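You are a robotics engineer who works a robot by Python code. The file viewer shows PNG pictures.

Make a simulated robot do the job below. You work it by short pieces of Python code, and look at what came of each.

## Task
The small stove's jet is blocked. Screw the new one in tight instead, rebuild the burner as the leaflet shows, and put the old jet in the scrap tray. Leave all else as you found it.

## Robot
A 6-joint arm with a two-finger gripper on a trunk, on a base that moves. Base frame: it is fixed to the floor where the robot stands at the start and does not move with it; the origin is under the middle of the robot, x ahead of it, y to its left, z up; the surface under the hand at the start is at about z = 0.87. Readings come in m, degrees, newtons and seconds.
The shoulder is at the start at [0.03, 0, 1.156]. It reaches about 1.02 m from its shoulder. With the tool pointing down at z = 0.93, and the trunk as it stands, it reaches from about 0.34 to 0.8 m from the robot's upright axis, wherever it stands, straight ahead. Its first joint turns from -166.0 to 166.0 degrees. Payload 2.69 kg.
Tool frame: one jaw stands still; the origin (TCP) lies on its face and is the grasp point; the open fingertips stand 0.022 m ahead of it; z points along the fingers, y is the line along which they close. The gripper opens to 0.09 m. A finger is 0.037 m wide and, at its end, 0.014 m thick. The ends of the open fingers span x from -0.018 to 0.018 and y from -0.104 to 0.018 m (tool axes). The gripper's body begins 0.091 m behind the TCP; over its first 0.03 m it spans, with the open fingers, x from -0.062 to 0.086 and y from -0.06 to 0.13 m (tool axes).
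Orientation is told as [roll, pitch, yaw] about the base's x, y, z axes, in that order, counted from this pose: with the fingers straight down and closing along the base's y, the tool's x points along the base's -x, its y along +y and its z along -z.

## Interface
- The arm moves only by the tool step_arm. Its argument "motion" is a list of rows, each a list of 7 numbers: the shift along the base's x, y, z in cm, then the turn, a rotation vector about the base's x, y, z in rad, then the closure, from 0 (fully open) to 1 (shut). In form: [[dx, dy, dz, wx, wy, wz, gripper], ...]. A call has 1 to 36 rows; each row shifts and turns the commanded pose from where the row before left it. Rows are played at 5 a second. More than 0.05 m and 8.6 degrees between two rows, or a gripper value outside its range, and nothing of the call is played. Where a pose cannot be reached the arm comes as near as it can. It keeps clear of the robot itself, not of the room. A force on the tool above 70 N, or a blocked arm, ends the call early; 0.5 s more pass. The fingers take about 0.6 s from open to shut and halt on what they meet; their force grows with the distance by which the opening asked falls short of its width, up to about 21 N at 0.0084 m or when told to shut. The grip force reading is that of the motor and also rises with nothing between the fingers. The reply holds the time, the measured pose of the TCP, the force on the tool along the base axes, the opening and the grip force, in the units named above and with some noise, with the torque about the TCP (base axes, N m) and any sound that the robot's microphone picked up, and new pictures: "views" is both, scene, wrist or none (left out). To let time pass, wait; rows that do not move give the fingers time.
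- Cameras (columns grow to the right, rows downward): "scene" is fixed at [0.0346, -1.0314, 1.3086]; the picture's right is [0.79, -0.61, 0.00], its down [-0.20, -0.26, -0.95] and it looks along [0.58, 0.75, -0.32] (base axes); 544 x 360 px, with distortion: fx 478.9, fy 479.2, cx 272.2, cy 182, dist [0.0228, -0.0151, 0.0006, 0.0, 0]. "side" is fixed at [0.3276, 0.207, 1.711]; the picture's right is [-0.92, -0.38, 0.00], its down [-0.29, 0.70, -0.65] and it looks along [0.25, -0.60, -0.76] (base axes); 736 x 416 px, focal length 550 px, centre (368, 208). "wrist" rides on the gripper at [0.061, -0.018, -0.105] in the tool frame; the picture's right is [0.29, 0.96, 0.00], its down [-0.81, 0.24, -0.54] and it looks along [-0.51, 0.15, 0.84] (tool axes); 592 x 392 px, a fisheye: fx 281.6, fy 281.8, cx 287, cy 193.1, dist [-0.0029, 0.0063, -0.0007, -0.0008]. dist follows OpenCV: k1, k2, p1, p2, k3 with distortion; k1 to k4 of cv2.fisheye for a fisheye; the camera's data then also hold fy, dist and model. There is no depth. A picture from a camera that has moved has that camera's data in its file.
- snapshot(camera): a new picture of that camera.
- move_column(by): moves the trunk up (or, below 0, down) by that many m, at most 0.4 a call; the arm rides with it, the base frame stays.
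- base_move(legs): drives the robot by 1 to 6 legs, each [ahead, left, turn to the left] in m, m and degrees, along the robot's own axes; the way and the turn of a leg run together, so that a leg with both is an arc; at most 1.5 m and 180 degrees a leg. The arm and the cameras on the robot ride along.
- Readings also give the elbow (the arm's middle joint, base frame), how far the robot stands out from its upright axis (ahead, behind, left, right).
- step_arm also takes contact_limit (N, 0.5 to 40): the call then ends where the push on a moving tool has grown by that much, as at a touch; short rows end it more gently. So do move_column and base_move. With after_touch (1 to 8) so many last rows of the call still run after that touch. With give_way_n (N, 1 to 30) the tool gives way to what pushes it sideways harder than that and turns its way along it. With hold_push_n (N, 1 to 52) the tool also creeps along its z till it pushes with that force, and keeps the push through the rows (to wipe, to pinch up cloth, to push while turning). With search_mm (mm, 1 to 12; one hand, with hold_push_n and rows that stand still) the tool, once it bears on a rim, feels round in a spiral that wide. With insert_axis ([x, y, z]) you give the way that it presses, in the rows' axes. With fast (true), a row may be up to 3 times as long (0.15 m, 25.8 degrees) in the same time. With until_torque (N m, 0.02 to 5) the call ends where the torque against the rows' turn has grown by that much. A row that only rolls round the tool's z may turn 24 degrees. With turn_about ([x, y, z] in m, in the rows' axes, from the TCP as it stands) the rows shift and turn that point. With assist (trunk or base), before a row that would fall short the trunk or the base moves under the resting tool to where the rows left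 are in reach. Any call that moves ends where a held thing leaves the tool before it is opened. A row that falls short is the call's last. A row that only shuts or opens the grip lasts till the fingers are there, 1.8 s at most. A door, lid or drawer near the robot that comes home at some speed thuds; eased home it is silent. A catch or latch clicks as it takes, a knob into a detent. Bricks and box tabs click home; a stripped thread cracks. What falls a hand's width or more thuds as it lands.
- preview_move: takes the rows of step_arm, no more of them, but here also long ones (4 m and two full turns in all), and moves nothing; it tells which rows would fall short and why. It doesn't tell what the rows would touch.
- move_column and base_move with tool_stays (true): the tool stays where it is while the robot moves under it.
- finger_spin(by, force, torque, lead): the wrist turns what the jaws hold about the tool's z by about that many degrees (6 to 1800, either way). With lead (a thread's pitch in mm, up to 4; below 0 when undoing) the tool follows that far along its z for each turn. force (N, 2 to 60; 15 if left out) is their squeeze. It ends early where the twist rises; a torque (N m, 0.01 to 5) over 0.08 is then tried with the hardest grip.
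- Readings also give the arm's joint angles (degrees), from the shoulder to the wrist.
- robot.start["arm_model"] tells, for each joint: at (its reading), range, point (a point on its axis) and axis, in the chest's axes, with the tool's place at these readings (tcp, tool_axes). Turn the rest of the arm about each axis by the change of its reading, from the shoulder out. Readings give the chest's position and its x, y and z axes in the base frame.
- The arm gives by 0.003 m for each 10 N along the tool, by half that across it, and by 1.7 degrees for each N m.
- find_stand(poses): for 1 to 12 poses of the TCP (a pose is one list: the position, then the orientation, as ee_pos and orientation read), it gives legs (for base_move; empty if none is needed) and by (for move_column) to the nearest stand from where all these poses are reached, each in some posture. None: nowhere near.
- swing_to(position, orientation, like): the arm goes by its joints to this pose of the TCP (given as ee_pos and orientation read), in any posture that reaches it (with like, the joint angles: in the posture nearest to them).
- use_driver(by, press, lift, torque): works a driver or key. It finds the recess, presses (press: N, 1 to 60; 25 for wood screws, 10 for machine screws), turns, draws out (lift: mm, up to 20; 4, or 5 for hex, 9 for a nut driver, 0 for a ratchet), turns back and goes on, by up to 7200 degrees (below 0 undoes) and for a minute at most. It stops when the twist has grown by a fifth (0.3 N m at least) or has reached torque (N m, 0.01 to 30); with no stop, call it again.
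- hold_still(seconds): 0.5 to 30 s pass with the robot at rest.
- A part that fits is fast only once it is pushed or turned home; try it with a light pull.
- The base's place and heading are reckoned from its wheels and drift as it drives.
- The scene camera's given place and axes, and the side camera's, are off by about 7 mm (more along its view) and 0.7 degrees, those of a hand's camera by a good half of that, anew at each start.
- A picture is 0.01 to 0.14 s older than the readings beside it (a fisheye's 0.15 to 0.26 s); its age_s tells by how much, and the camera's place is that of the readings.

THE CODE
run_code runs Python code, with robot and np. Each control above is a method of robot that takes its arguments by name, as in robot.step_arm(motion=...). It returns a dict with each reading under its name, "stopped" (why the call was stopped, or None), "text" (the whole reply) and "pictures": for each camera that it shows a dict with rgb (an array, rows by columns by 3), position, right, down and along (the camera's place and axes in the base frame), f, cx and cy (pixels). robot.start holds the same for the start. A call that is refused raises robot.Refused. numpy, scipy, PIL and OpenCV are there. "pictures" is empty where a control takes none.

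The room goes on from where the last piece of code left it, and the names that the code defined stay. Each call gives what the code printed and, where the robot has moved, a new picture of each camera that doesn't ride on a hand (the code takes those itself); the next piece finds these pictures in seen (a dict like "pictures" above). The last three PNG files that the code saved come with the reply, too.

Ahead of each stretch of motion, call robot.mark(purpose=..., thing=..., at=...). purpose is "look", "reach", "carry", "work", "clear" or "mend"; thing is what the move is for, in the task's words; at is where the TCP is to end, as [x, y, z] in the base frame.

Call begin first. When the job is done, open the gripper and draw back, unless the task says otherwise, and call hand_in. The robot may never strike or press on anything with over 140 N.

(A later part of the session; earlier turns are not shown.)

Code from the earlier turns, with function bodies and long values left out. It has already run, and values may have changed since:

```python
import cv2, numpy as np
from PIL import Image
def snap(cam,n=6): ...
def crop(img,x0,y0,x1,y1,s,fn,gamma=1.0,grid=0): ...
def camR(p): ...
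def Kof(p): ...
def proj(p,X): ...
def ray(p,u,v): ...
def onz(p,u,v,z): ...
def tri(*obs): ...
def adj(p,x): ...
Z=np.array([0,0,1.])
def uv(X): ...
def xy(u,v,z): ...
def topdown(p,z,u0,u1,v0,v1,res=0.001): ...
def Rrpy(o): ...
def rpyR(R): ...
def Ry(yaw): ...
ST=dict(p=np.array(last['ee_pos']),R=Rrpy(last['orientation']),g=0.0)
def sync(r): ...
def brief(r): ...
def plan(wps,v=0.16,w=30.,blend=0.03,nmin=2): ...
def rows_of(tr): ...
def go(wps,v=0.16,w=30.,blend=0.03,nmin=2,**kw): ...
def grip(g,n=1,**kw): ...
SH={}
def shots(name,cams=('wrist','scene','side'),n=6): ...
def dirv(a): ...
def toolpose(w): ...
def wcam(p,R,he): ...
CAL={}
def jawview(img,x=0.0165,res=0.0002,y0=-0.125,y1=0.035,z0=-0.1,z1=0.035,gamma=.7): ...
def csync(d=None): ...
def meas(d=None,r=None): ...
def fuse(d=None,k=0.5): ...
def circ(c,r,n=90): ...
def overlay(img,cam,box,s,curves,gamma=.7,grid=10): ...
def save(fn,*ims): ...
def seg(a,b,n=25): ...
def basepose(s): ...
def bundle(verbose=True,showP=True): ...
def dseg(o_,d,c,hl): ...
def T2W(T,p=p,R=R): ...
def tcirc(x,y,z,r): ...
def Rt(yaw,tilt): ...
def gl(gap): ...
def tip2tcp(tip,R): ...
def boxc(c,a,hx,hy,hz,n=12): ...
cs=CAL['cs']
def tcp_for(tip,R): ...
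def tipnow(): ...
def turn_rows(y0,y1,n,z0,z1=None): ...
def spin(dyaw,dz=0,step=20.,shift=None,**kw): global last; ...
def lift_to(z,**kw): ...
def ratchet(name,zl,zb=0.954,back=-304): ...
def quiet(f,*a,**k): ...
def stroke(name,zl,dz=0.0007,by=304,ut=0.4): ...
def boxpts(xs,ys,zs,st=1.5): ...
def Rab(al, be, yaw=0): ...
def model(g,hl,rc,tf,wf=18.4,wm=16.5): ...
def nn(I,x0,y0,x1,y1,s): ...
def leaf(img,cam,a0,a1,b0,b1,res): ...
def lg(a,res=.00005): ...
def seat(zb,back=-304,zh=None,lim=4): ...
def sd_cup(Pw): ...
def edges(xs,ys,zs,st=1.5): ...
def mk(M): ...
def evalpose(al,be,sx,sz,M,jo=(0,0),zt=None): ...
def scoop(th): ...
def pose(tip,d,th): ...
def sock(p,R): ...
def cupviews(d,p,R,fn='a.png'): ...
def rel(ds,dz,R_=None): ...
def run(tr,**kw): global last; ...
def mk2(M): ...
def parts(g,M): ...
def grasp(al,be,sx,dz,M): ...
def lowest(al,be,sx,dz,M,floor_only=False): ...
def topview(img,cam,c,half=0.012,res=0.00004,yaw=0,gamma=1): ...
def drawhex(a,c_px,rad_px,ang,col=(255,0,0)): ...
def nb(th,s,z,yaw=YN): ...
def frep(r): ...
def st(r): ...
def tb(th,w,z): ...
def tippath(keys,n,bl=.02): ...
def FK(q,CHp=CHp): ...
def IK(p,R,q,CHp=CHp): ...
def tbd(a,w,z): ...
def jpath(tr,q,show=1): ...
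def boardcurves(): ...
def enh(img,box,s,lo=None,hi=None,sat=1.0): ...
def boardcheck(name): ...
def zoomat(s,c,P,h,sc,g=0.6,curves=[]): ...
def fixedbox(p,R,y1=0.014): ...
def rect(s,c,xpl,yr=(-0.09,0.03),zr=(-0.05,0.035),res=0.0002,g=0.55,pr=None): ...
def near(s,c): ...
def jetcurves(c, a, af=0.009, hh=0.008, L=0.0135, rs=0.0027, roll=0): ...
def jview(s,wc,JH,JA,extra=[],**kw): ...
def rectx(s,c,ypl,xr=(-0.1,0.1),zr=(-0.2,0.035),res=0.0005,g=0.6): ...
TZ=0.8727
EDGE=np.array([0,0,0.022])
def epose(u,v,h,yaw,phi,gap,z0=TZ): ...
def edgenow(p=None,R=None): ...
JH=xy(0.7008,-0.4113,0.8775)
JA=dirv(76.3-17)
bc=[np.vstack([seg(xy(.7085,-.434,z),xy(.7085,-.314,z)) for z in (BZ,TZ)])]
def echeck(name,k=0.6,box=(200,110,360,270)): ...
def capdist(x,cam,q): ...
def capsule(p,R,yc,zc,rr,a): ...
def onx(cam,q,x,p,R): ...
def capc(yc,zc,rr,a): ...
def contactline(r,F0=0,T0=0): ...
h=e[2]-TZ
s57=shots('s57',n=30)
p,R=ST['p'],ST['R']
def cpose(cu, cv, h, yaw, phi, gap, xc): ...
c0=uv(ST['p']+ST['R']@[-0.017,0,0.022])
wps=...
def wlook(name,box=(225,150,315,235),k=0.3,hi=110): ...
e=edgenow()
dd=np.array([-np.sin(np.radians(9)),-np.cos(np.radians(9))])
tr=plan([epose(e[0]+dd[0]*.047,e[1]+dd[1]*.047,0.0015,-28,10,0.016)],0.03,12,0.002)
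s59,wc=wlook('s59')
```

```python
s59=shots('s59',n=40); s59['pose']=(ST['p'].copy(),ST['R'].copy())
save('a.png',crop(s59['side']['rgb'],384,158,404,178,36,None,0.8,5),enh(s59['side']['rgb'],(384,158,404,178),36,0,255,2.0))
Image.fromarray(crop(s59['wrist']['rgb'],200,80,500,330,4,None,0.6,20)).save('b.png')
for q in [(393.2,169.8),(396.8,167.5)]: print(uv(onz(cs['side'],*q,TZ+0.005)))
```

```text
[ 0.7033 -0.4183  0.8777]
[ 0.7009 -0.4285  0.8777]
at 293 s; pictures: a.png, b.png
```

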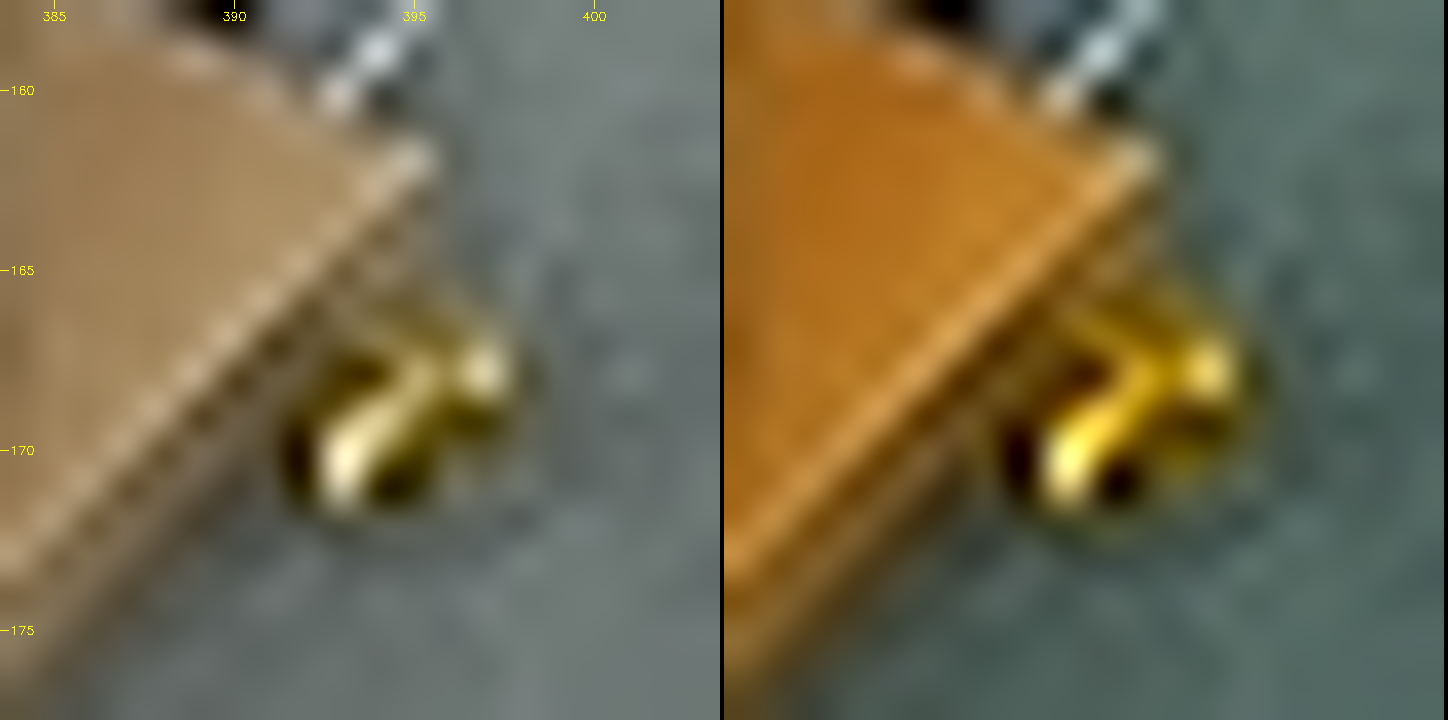

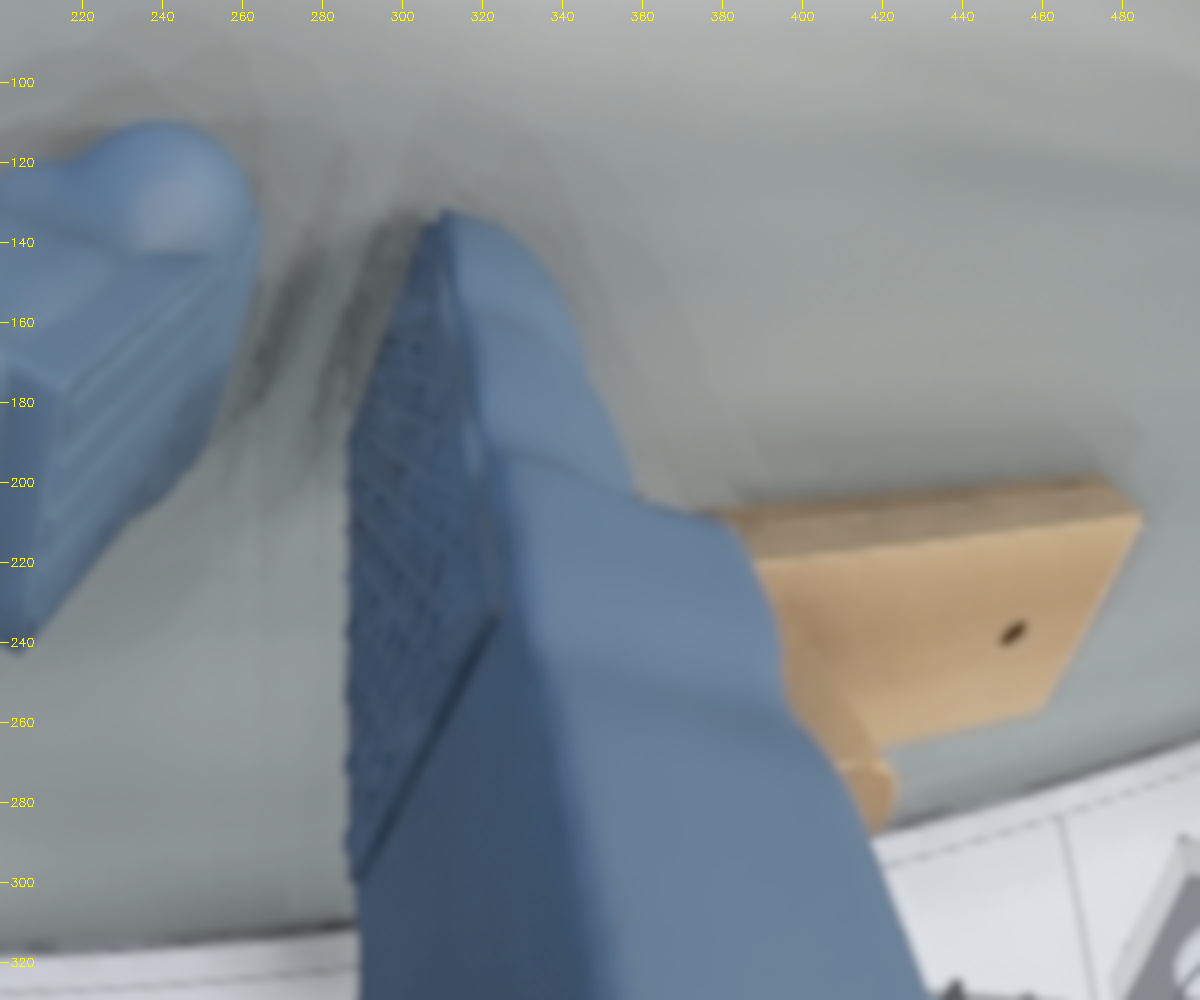

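```python
wps=[epose(0.676,-0.452,0.018,-24,8,0.02),epose(0.682,-0.418,0.019,-17,6,0.026),epose(0.6876,-0.4075,0.015,-17,6,0.026),epose(0.6878,-0.4075,0.002,-17,6,0.026)]
tr=plan(wps,0.05,20,0.006); print(len(tr))
robot.mark(purpose='mend',thing='fallen new jet: get behind it again',at=[float(x) for x in tr[-1][0]])
r=run(tr[:-5]); r=run(tr[-5:],contact_limit=6)
s60,wc=wlook('s60',box=(205,150,305,235))
print(uv(ST['p']+ST['R']@[-.0185,0,.022]),uv(ST['p']+ST['R']@[-.0185,.018,.022]))
```

```text
11
t 294.4 pos [0.5592, -0.5778, 0.9142] ori [6.7, -0.1, -18.7] F [-0.4, 0.1, 0.2] T [-0.03, 0.0, 0.0] gap 0.0241 gf 0.1 J [39.9, 55.7, 0.0, 72.1, 7.6, 54.5, -26.1] stop None
   > joints allow a turn about the tool's z of: [190.0, -140.0]
   cmd [ 0.5592 -0.5781  0.9133] [  6.5104  -0.0232 -18.787 ] err mm [-0.0356  0.2532  0.8997]
t 296.2 pos [0.5707, -0.5626, 0.8979] ori [6.2, 0.0, -17.1] F [0.3, -1.1, 3.9] T [-0.04, -0.12, -0.02] gap 0.0258 gf 0.0 J [38.1, 57.2, 0.0, 71.9, 7.3, 53.2, -25.8] stop None
   > joints allow a turn about the tool's z of: [190.0, -140.0]
   cmd [ 0.571  -0.561   0.8966] [  6.   0. -17.] err mm [-0.3476 -1.5973  1.3205]
   meas [ 0.5712 -0.5624  0.8977] [  6.2907   0.0264 -17.0375] diff mm [ 0.1467 -1.4373  1.1459]
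edge [ 0.6879 -0.4079  0.875 ]
[ 0.7064 -0.4089  0.875 ] [ 0.7074 -0.3911  0.877 ]
at 296 s; pictures: scene, side, a.png
```

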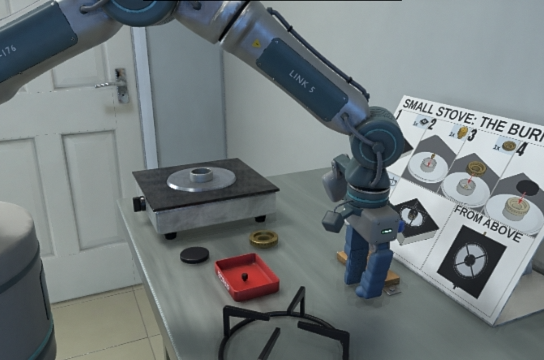

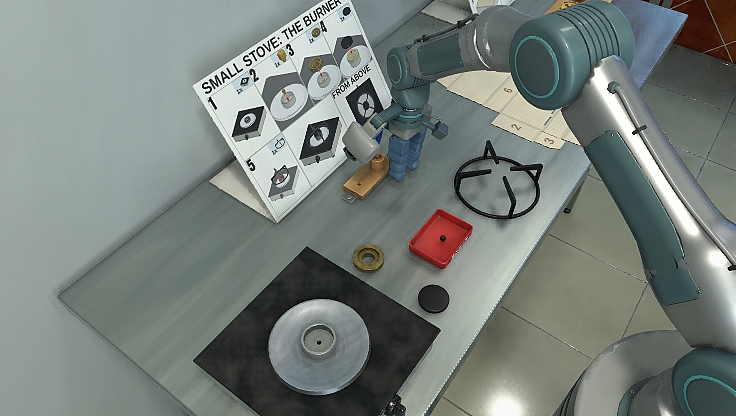

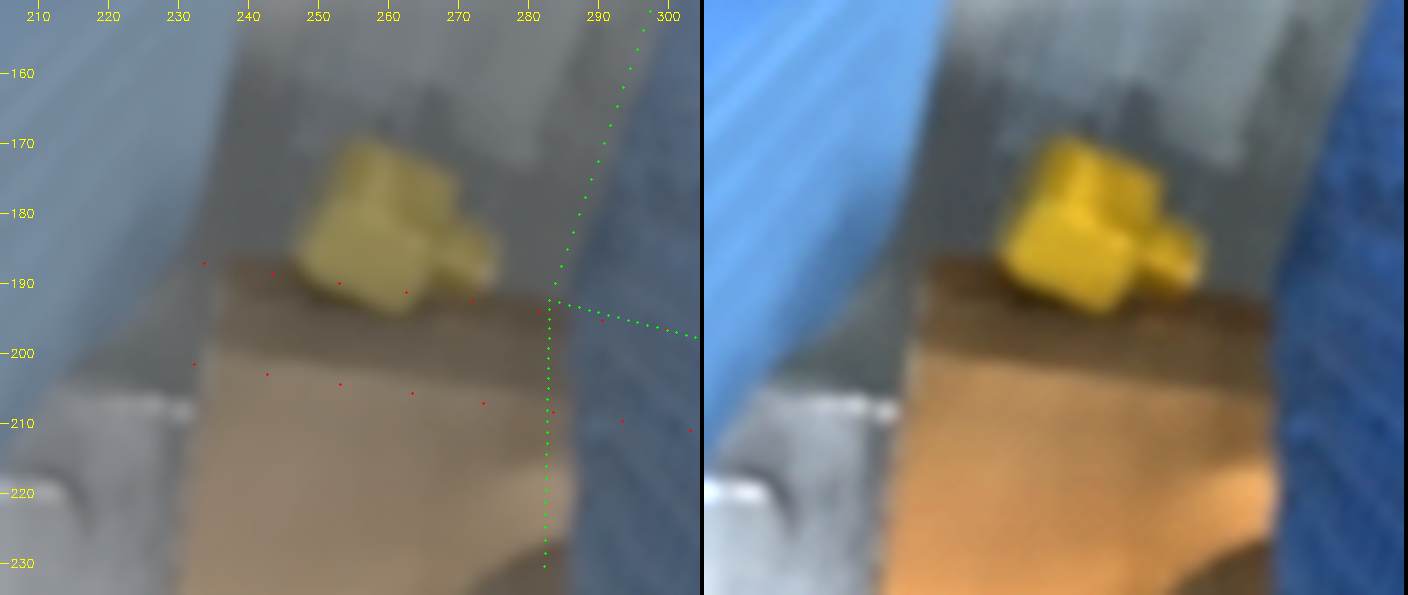

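```python
e=edgenow()
wps=[epose(0.6876,e[1]-0.002,0.0043,-17.5,7,0.026),epose(0.6872,-0.420,0.0035,-19,9,0.026),epose(0.6864,-0.431,0.003,-20,9,0.026)]
tr=plan(wps,0.018,20,0.002); print(len(tr))
robot.mark(purpose='mend',thing='fallen new jet: push it clear of the board',at=[float(x) for x in tr[-1][0]])
r=run(tr,contact_limit=8)
s61,wc=wlook('s61',box=(225,150,315,235),hi=150)
```

```text
10
t 298.4 pos [0.5637, -0.5844, 0.8968] ori [8.9, 0.1, -20.1] F [0.9, -0.4, -0.7] T [-0.02, 0.01, -0.01] gap 0.0258 gf 0.1 J [40.8, 58.7, 0.0, 69.0, 10.1, 55.8, -27.0] stop None
   > joints allow a turn about the tool's z of: [200.0, -140.0]
   cmd [ 0.5636 -0.5845  0.8974] [  9.   0. -20.] err mm [ 0.083   0.1374 -0.6291]
   meas [ 0.5638 -0.5841  0.8973] [  8.9457   0.0608 -20.0832] diff mm [ 0.1661  0.4852 -0.1296]
edge [ 0.6864 -0.4309  0.8757]
at 298 s; pictures: scene, side, a.png
```

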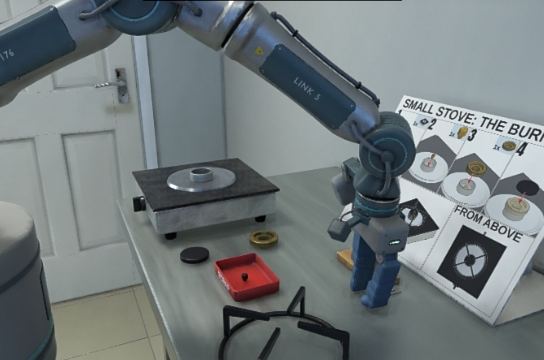

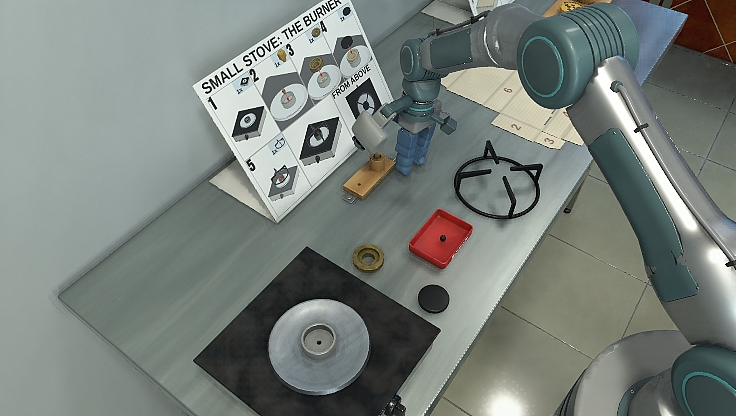

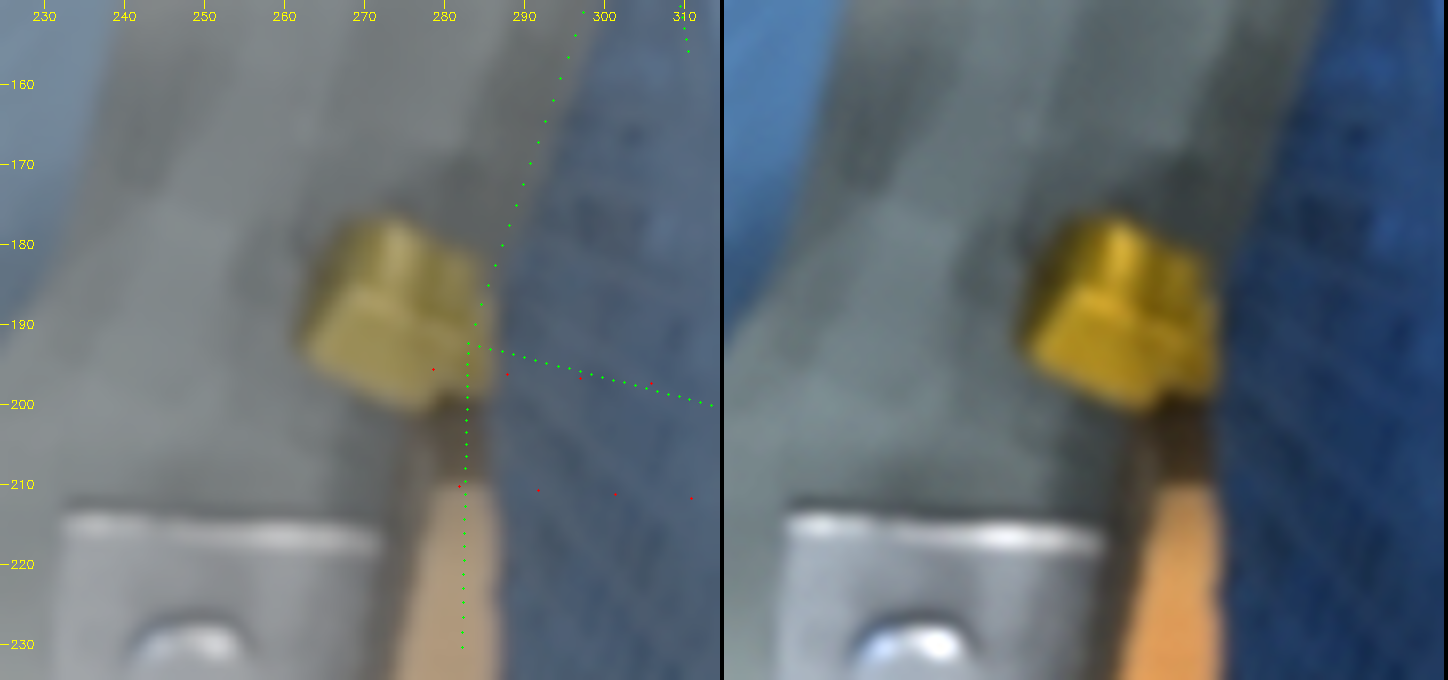

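```python
wps=[epose(0.6866,-0.456,0.003,-20,9,0.026)]
tr=plan(wps,0.022,20,0.002); print(len(tr))
r=run(tr,contact_limit=8)
s62,wc=wlook('s62',box=(225,150,315,235),hi=150)
save('b.png',zoomat('s62','scene',ST['p'],40,10,0.6),zoomat('s62','side',ST['p'],36,11,0.6))
```

```text
9
t 300.6 pos [0.5578, -0.6082, 0.8972] ori [9.0, -0.1, -20.0] F [-1.1, 0.7, -0.4] T [-0.01, 0.05, -0.03] gap 0.0258 gf 0.1 J [42.6, 60.4, 0.0, 65.4, 9.7, 57.9, -28.4] stop None
   > joints allow a turn about the tool's z of: [200.0, -140.0]
   cmd [ 0.5579 -0.6089  0.8974] [  9.   0. -20.] err mm [-0.0903  0.6735 -0.2291]
   meas [ 0.5573 -0.6084  0.8972] [  8.9727  -0.0231 -19.9938] diff mm [-0.5563  0.4408 -0.2109]
edge [ 0.6864 -0.4559  0.8756]
at 301 s; pictures: scene, side, a.png, b.png
```

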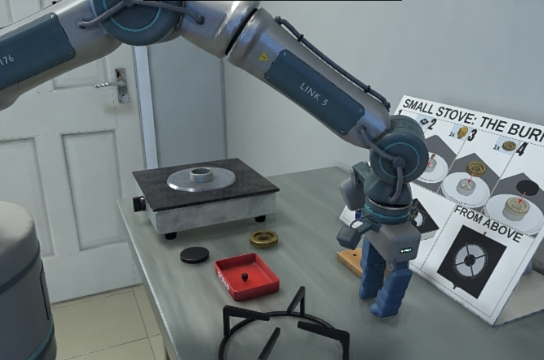

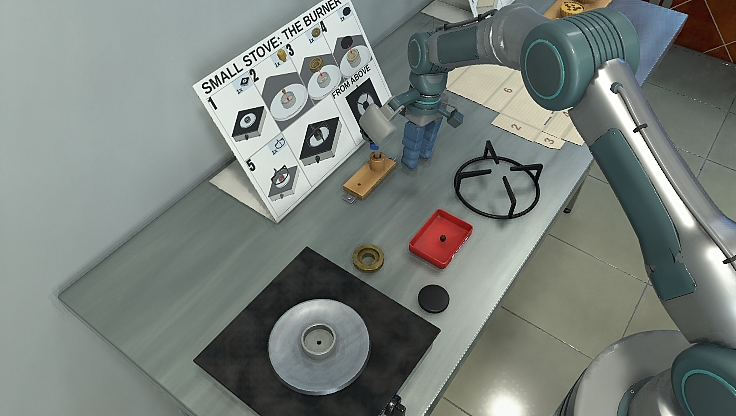

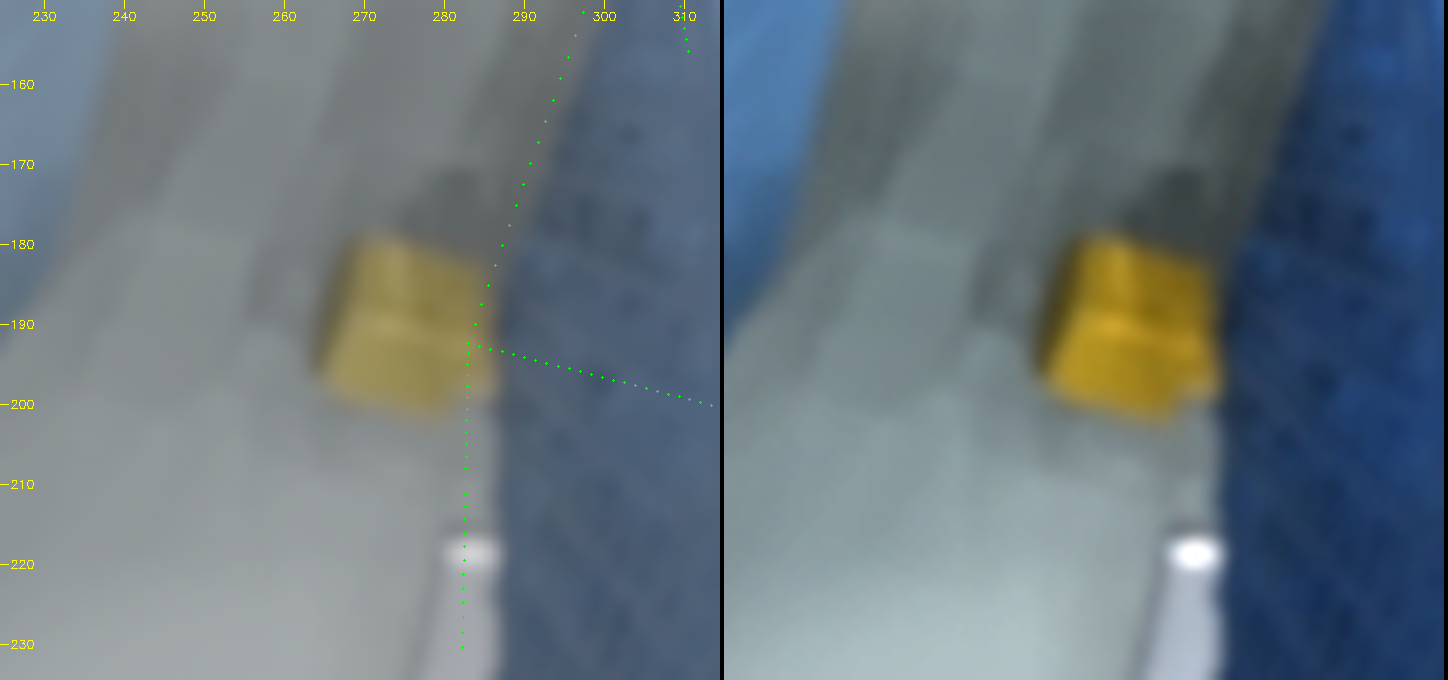

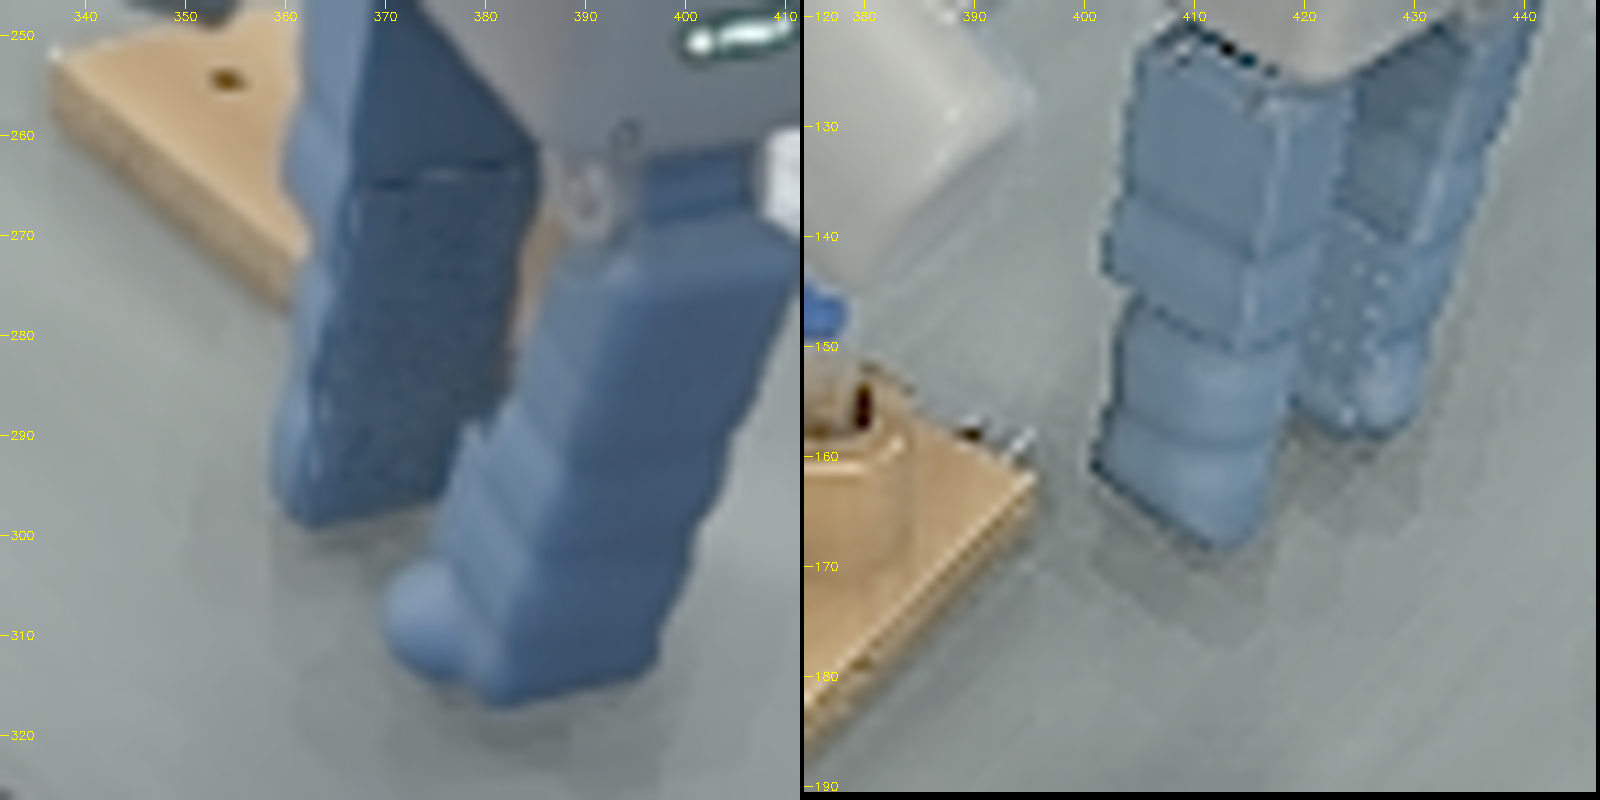

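```python
wps=[epose(0.6866,-0.4635,0.003,-20,9,0.026),epose(0.6875,-0.4555,0.004,-20,11,0.024),epose(0.7025,-0.4570,0.004,-20,15,0.019)]
tr=plan(wps[:1],0.015,20,0.001); r=run(tr)
robot.mark(purpose='mend',thing='fallen new jet: fingertips round it',at=[float(x) for x in wps[-1][0]])
tr=plan(wps[1:],0.025,15,0.002); r=run(tr,contact_limit=8)
s63,wc=wlook('s63',box=(235,115,325,200),hi=150)
```

```text
t 301.6 pos [0.5557, -0.6157, 0.8966] ori [9.0, 0.0, -20.0] F [0.0, -0.6, 0.1] T [0.0, 0.0, 0.0] gap 0.0258 gf 0.1 J [43.2, 61.0, 0.0, 64.2, 9.6, 58.6, -28.7] stop None
   > joints allow a turn about the tool's z of: [200.0, -140.0]
   cmd [ 0.5561 -0.6162  0.8974] [  9.   0. -20.] err mm [-0.4141  0.4601 -0.8291]
t 303.7 pos [0.5721, -0.6151, 0.8976] ori [14.8, 0.1, -19.8] F [0.6, -0.3, 0.3] T [-0.01, 0.04, -0.03] gap 0.0189 gf 0.2 J [44.0, 65.1, 0.0, 56.3, 14.8, 65.4, -31.4] stop None
   > joints allow a turn about the tool's z of: [200.0, -140.0]
   cmd [ 0.5723 -0.6157  0.898 ] [ 15.   0. -20.] err mm [-0.2308  0.6274 -0.3504]
   meas [ 0.572  -0.6155  0.8971] [ 14.8317   0.1195 -19.8133] diff mm [-0.3013  0.2607 -0.8794]
edge [ 0.7024 -0.457   0.8764]
at 304 s; pictures: scene, side, a.png
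```

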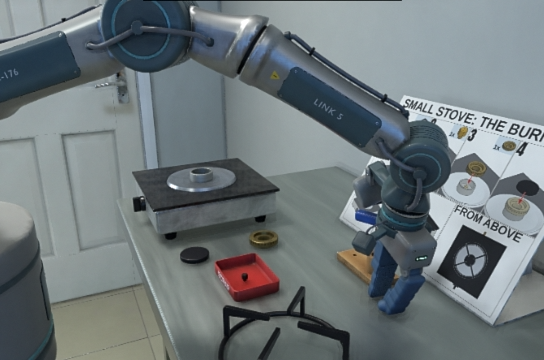

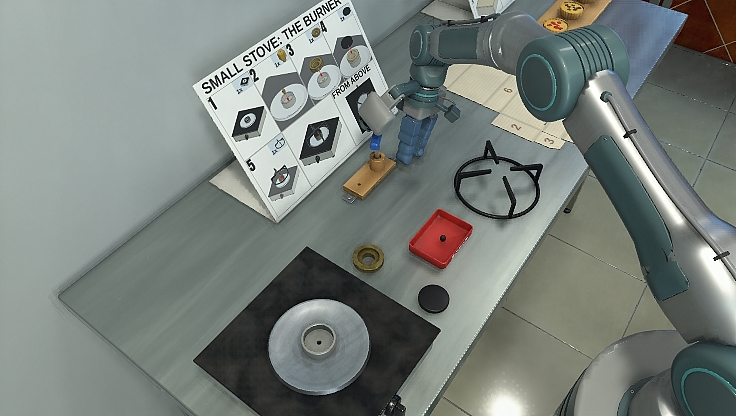

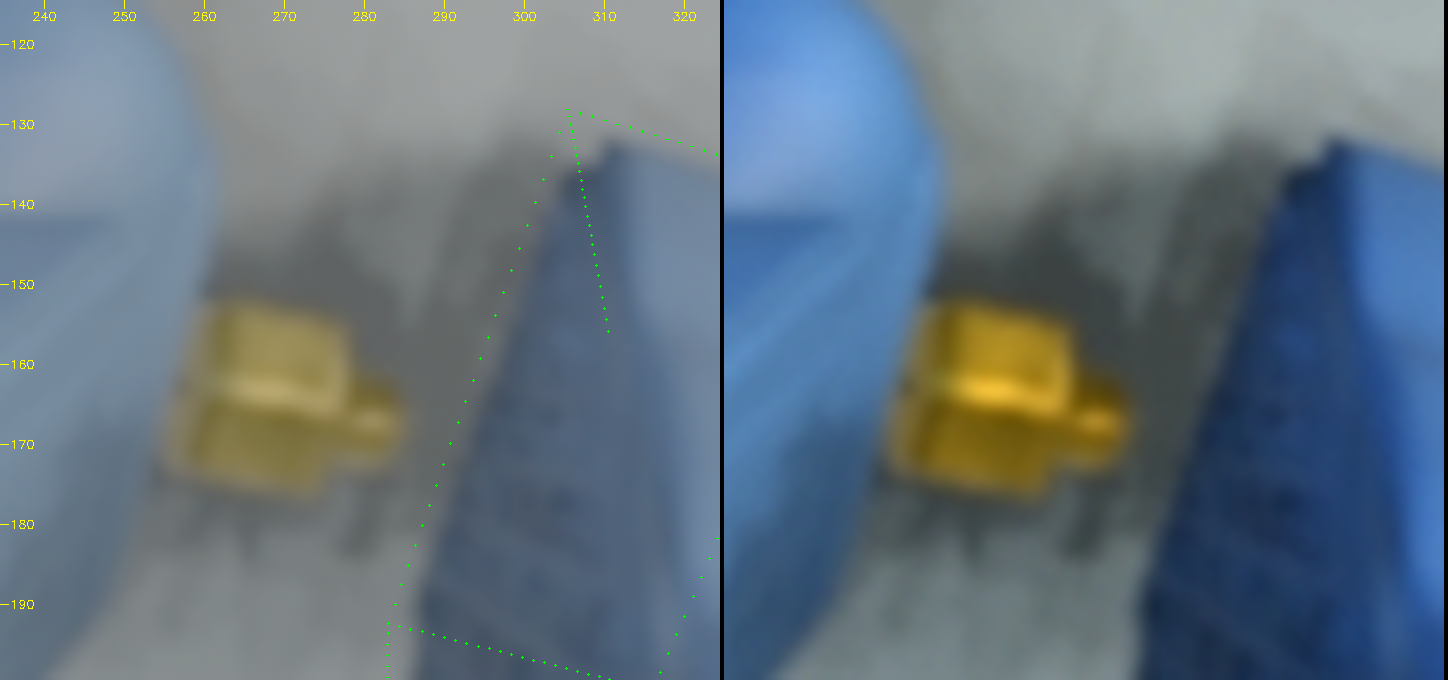

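```python
F0=np.mean([SH[k]['r']['wrist_force'] for k in ('s58','s59','s61','s62','s63')],0); T0=np.mean([SH[k]['r']['wrist_torque'] for k in ('s58','s59','s61','s62','s63')],0); print(F0,T0)
e=edgenow(); g=ST['g']
r=robot.step_arm(motion=[[0,0,0,0,0,0,float(g)]]*8,hold_push_n=7); last=r; print(r['text'])
p,R=meas(); print('edge',edgenow(p,R),rpyR(R))
F=np.array(r['wrist_force'])-F0; T=np.array(r['wrist_torque'])-T0; print('F tool',R.T@F,'T tool',R.T@T)
r2=dict(r); r2.pop('mean force',None); contactline(r2,F0,T0)
```

```text
[-0.02  0.16  0.  ] [-0.014  0.032 -0.004]
t: 305.5
ee_pos: [0.5726, -0.6155, 0.8898]
orientation: [14.5, -0.1, -20.0]
wrist_force: [-4.1, -2.2, 8.5]
mean force: [-2.11, -0.93, 4.69]
wrist_torque: [-0.13, 0.07, 0.02]
finger_gap: 0.0177
finger_force: 0.1
joint angles: [43.8, 65.6, 0.0, 56.2, 14.5, 64.8, -31.1]
elbow: [0.3067, -0.4314, 1.2852]
joints allow a turn about the tool's z of: [200.0, -140.0]
trunk travel left (down, up): [-0.225, 0.315]
robot x, y, heading: [-0.0012, -0.1665, -0.3]
stands out: [0.678, 0.27, 0.27, 0.567]
chest position: [0.0024, -0.1667, 1.1559]
chest axes: [[1.0, -0.0055, -0.0023], [0.0055, 1.0, 0.0024], [0.0023, -0.0024, 1.0]]
edge [ 0.7024 -0.457   0.8695] [ 14.4927  -0.032  -19.9707]
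F tool [ 3.0239 -1.369  -9.135 ] T tool [ 0.122   0.0022 -0.0243]
at z 0.8727 uv [ 0.7054 -0.4676  0.8727] tool [-3.9 -9.1 15.3]
at z 0.8817 uv [ 0.7018 -0.4711  0.8817] tool [ -0.7 -10.5   5.6]
at z 0.8852 uv [ 0.7004 -0.4724  0.8852] tool [  0.5 -11.    1.8]
at z 0.98 uv [ 0.6625 -0.5088  0.98  ] tool [  34.4  -25.5 -100.1]
F uv [-3.4 -3.3  8.5]
at 306 s; pictures: scene, side
```

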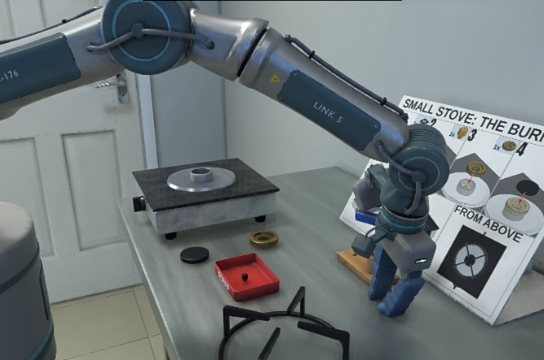

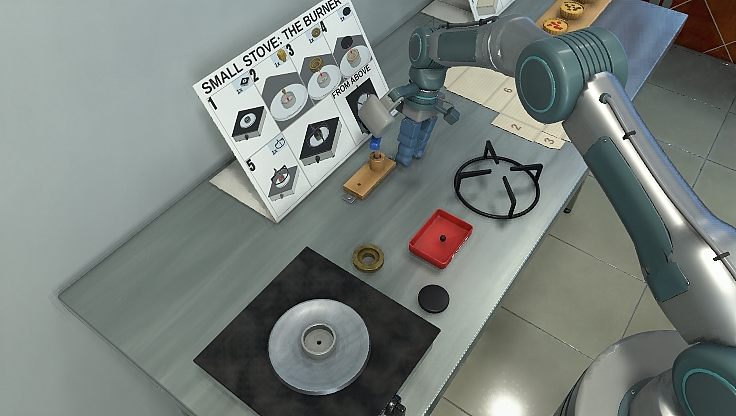

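```python
s64=shots('s64',n=20)
save('a.png',crop(s64['wrist']['rgb'],235,115,325,200,8,None,0.5,10),enh(s64['wrist']['rgb'],(235,115,325,200),8,0,150,1.3))
p,R=meas(s64); print(edgenow(p,R))
```

```text
[ 0.7024 -0.457   0.8695]
at 306 s; pictures: a.png
```

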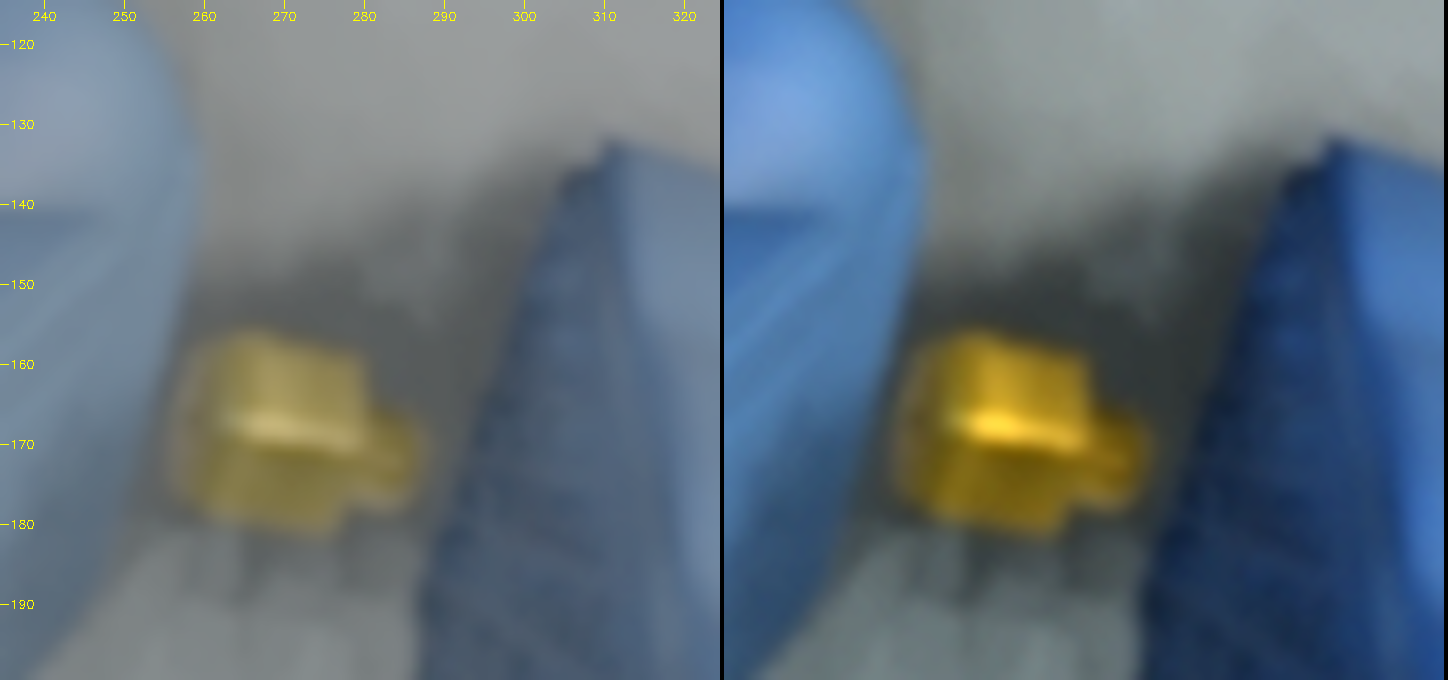

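```python
TT=0.8697   # table by touch
ST['R']=Rt(-20,15); ST['p']=xy(0.7029,-0.4560,0.8695-0.0024)-ST['R']@EDGE
def ep(u,v,h,phi,gap,yaw=-20): return epose(u,v,h,yaw,phi,gap,TT)
tr=[ep(0.7027,-0.4565,-0.0008,15,0.019),ep(0.7024,-0.4575,0.0004,15,0.0155),ep(0.7022,-0.4592,0.0004,16,0.0155),ep(0.7021,-0.4602,0.0003,17,0.0155),ep(0.7021,-0.4604,0.0001,17.5,0.012),ep(0.7021,-0.4604,0.0,17.5,0.0085),ep(0.7021,-0.4604,0.0,17.5,0.005)]+[ep(0.7021,-0.4604,0.0,17.5,0.005)]*2
robot.mark(purpose='mend',thing='fallen new jet: pinch it',at=[float(x) for x in tr[-1][0]])
r=run(tr)
s65,wc=wlook('s65',box=(250,135,320,205),hi=120,k=0.3)
```

```text
t 308.1 pos [0.5722, -0.6185, 0.8908] ori [17.7, 0.1, -20.0] F [-0.5, 2.3, 3.9] T [0.05, -0.02, -0.01] gap 0.0001 gf 1.8 J [44.9, 67.1, 0.0, 53.5, 17.1, 67.9, -32.9] stop None
   > mean force: [-0.87, 1.08, 5.79]
   > joints allow a turn about the tool's z of: [200.0, -140.0]
   cmd [ 0.5708 -0.6198  0.8907] [ 17.5   0.  -20. ] err mm [1.3783 1.3018 0.1182]
   meas [ 0.5719 -0.6184  0.8912] [ 17.6092   0.0562 -19.9042] diff mm [1.0538 1.4404 0.5162]
edge [ 0.7023 -0.4599  0.8699]
at 308 s; pictures: scene, side, a.png
```

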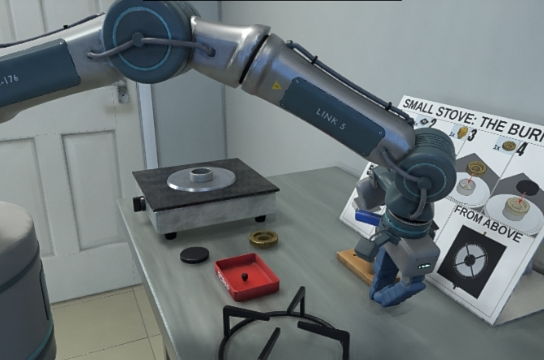

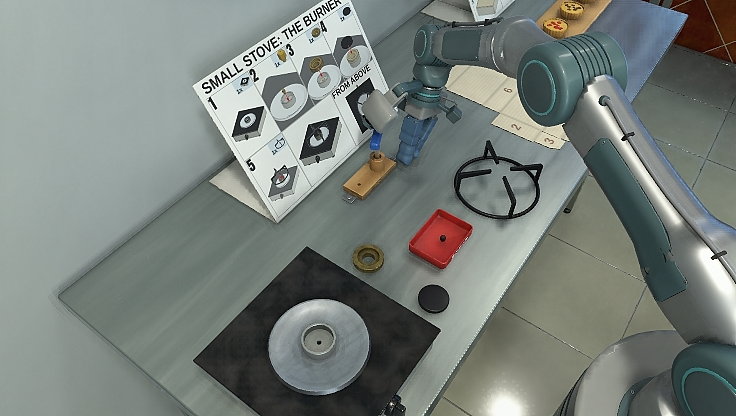

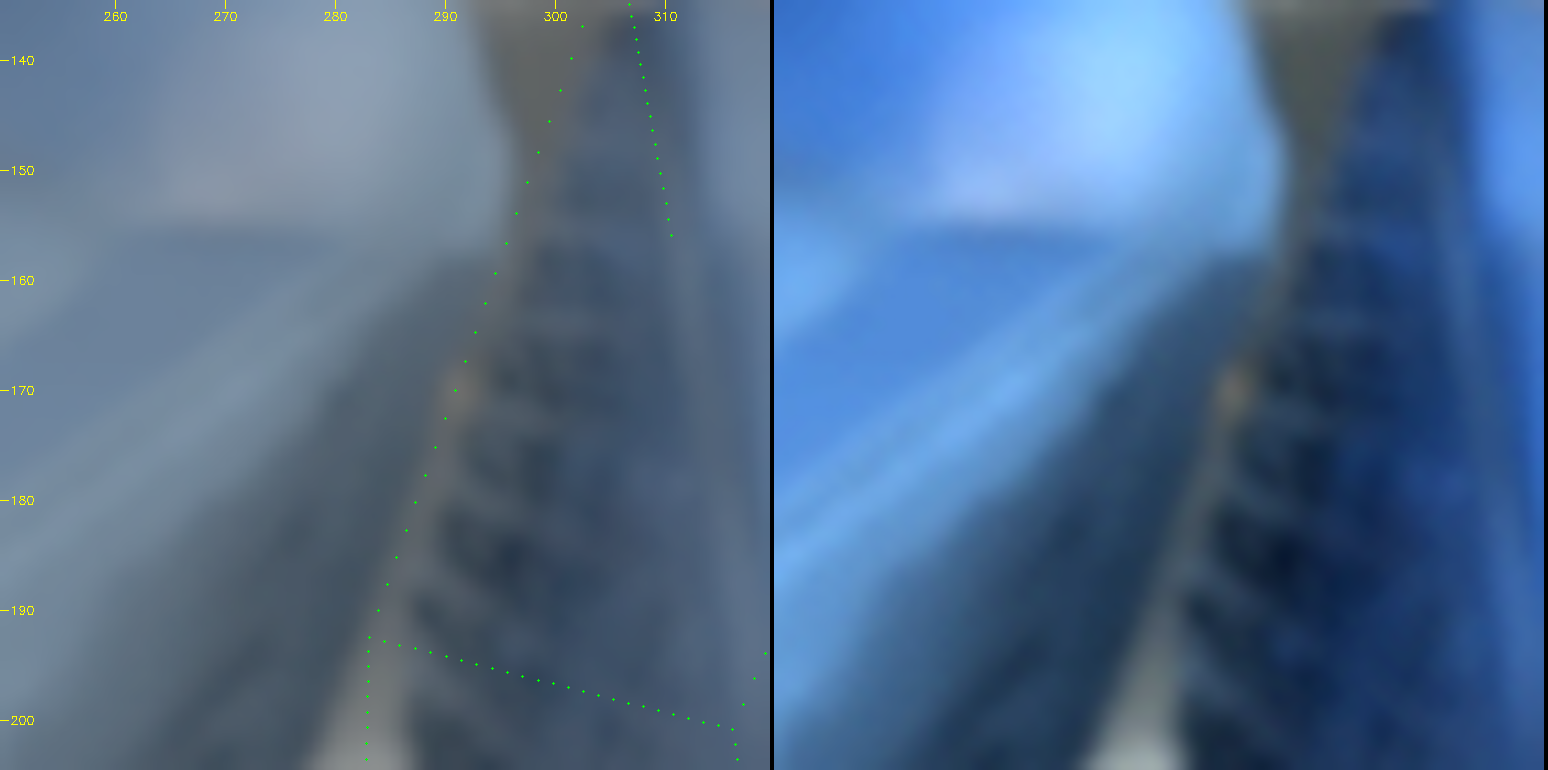

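```python
tr=plan([(ST['p']+Z*0.012,None,None)],0.015,20,0.001)
robot.mark(purpose='mend',thing='fallen new jet: lift it',at=[float(x) for x in tr[-1][0]])
r=run(tr)
s66,wc=wlook('s66',box=(250,135,320,205),hi=120,k=0.3)
save('b.png',zoomat('s66','scene',ST['p']-Z*.015,24,16,0.55),zoomat('s66','side',ST['p']-Z*.015,20,19,0.55))
```

```text
t 309.3 pos [0.5706, -0.6213, 0.894] ori [17.5, 0.0, -20.0] F [-0.9, -1.1, 2.8] T [-0.06, 0.01, 0.0] gap 0.0056 gf 0.1 J [45.1, 66.7, 0.0, 53.7, 17.0, 67.9, -33.0] stop stopped in row 5: the held thing left the tool; the commanded pose is now the measured one
   > joints allow a turn about the tool's z of: [200.0, -140.0]
   > stopped in row 5: the held thing left the tool; the commanded pose is now the measured one
   cmd [ 0.5711 -0.6194  0.9028] [ 17.5327   0.0169 -19.9713] err mm [-0.5378 -1.9303 -8.8366]
   stopped at [ 0.571  -0.6204  0.8948]
   meas [ 0.571  -0.6204  0.8948] [ 17.5066   0.0228 -19.9641] diff mm [0. 0. 0.]
edge [ 0.7024 -0.461   0.8738]
at 309 s; pictures: scene, side, a.png, b.png
```

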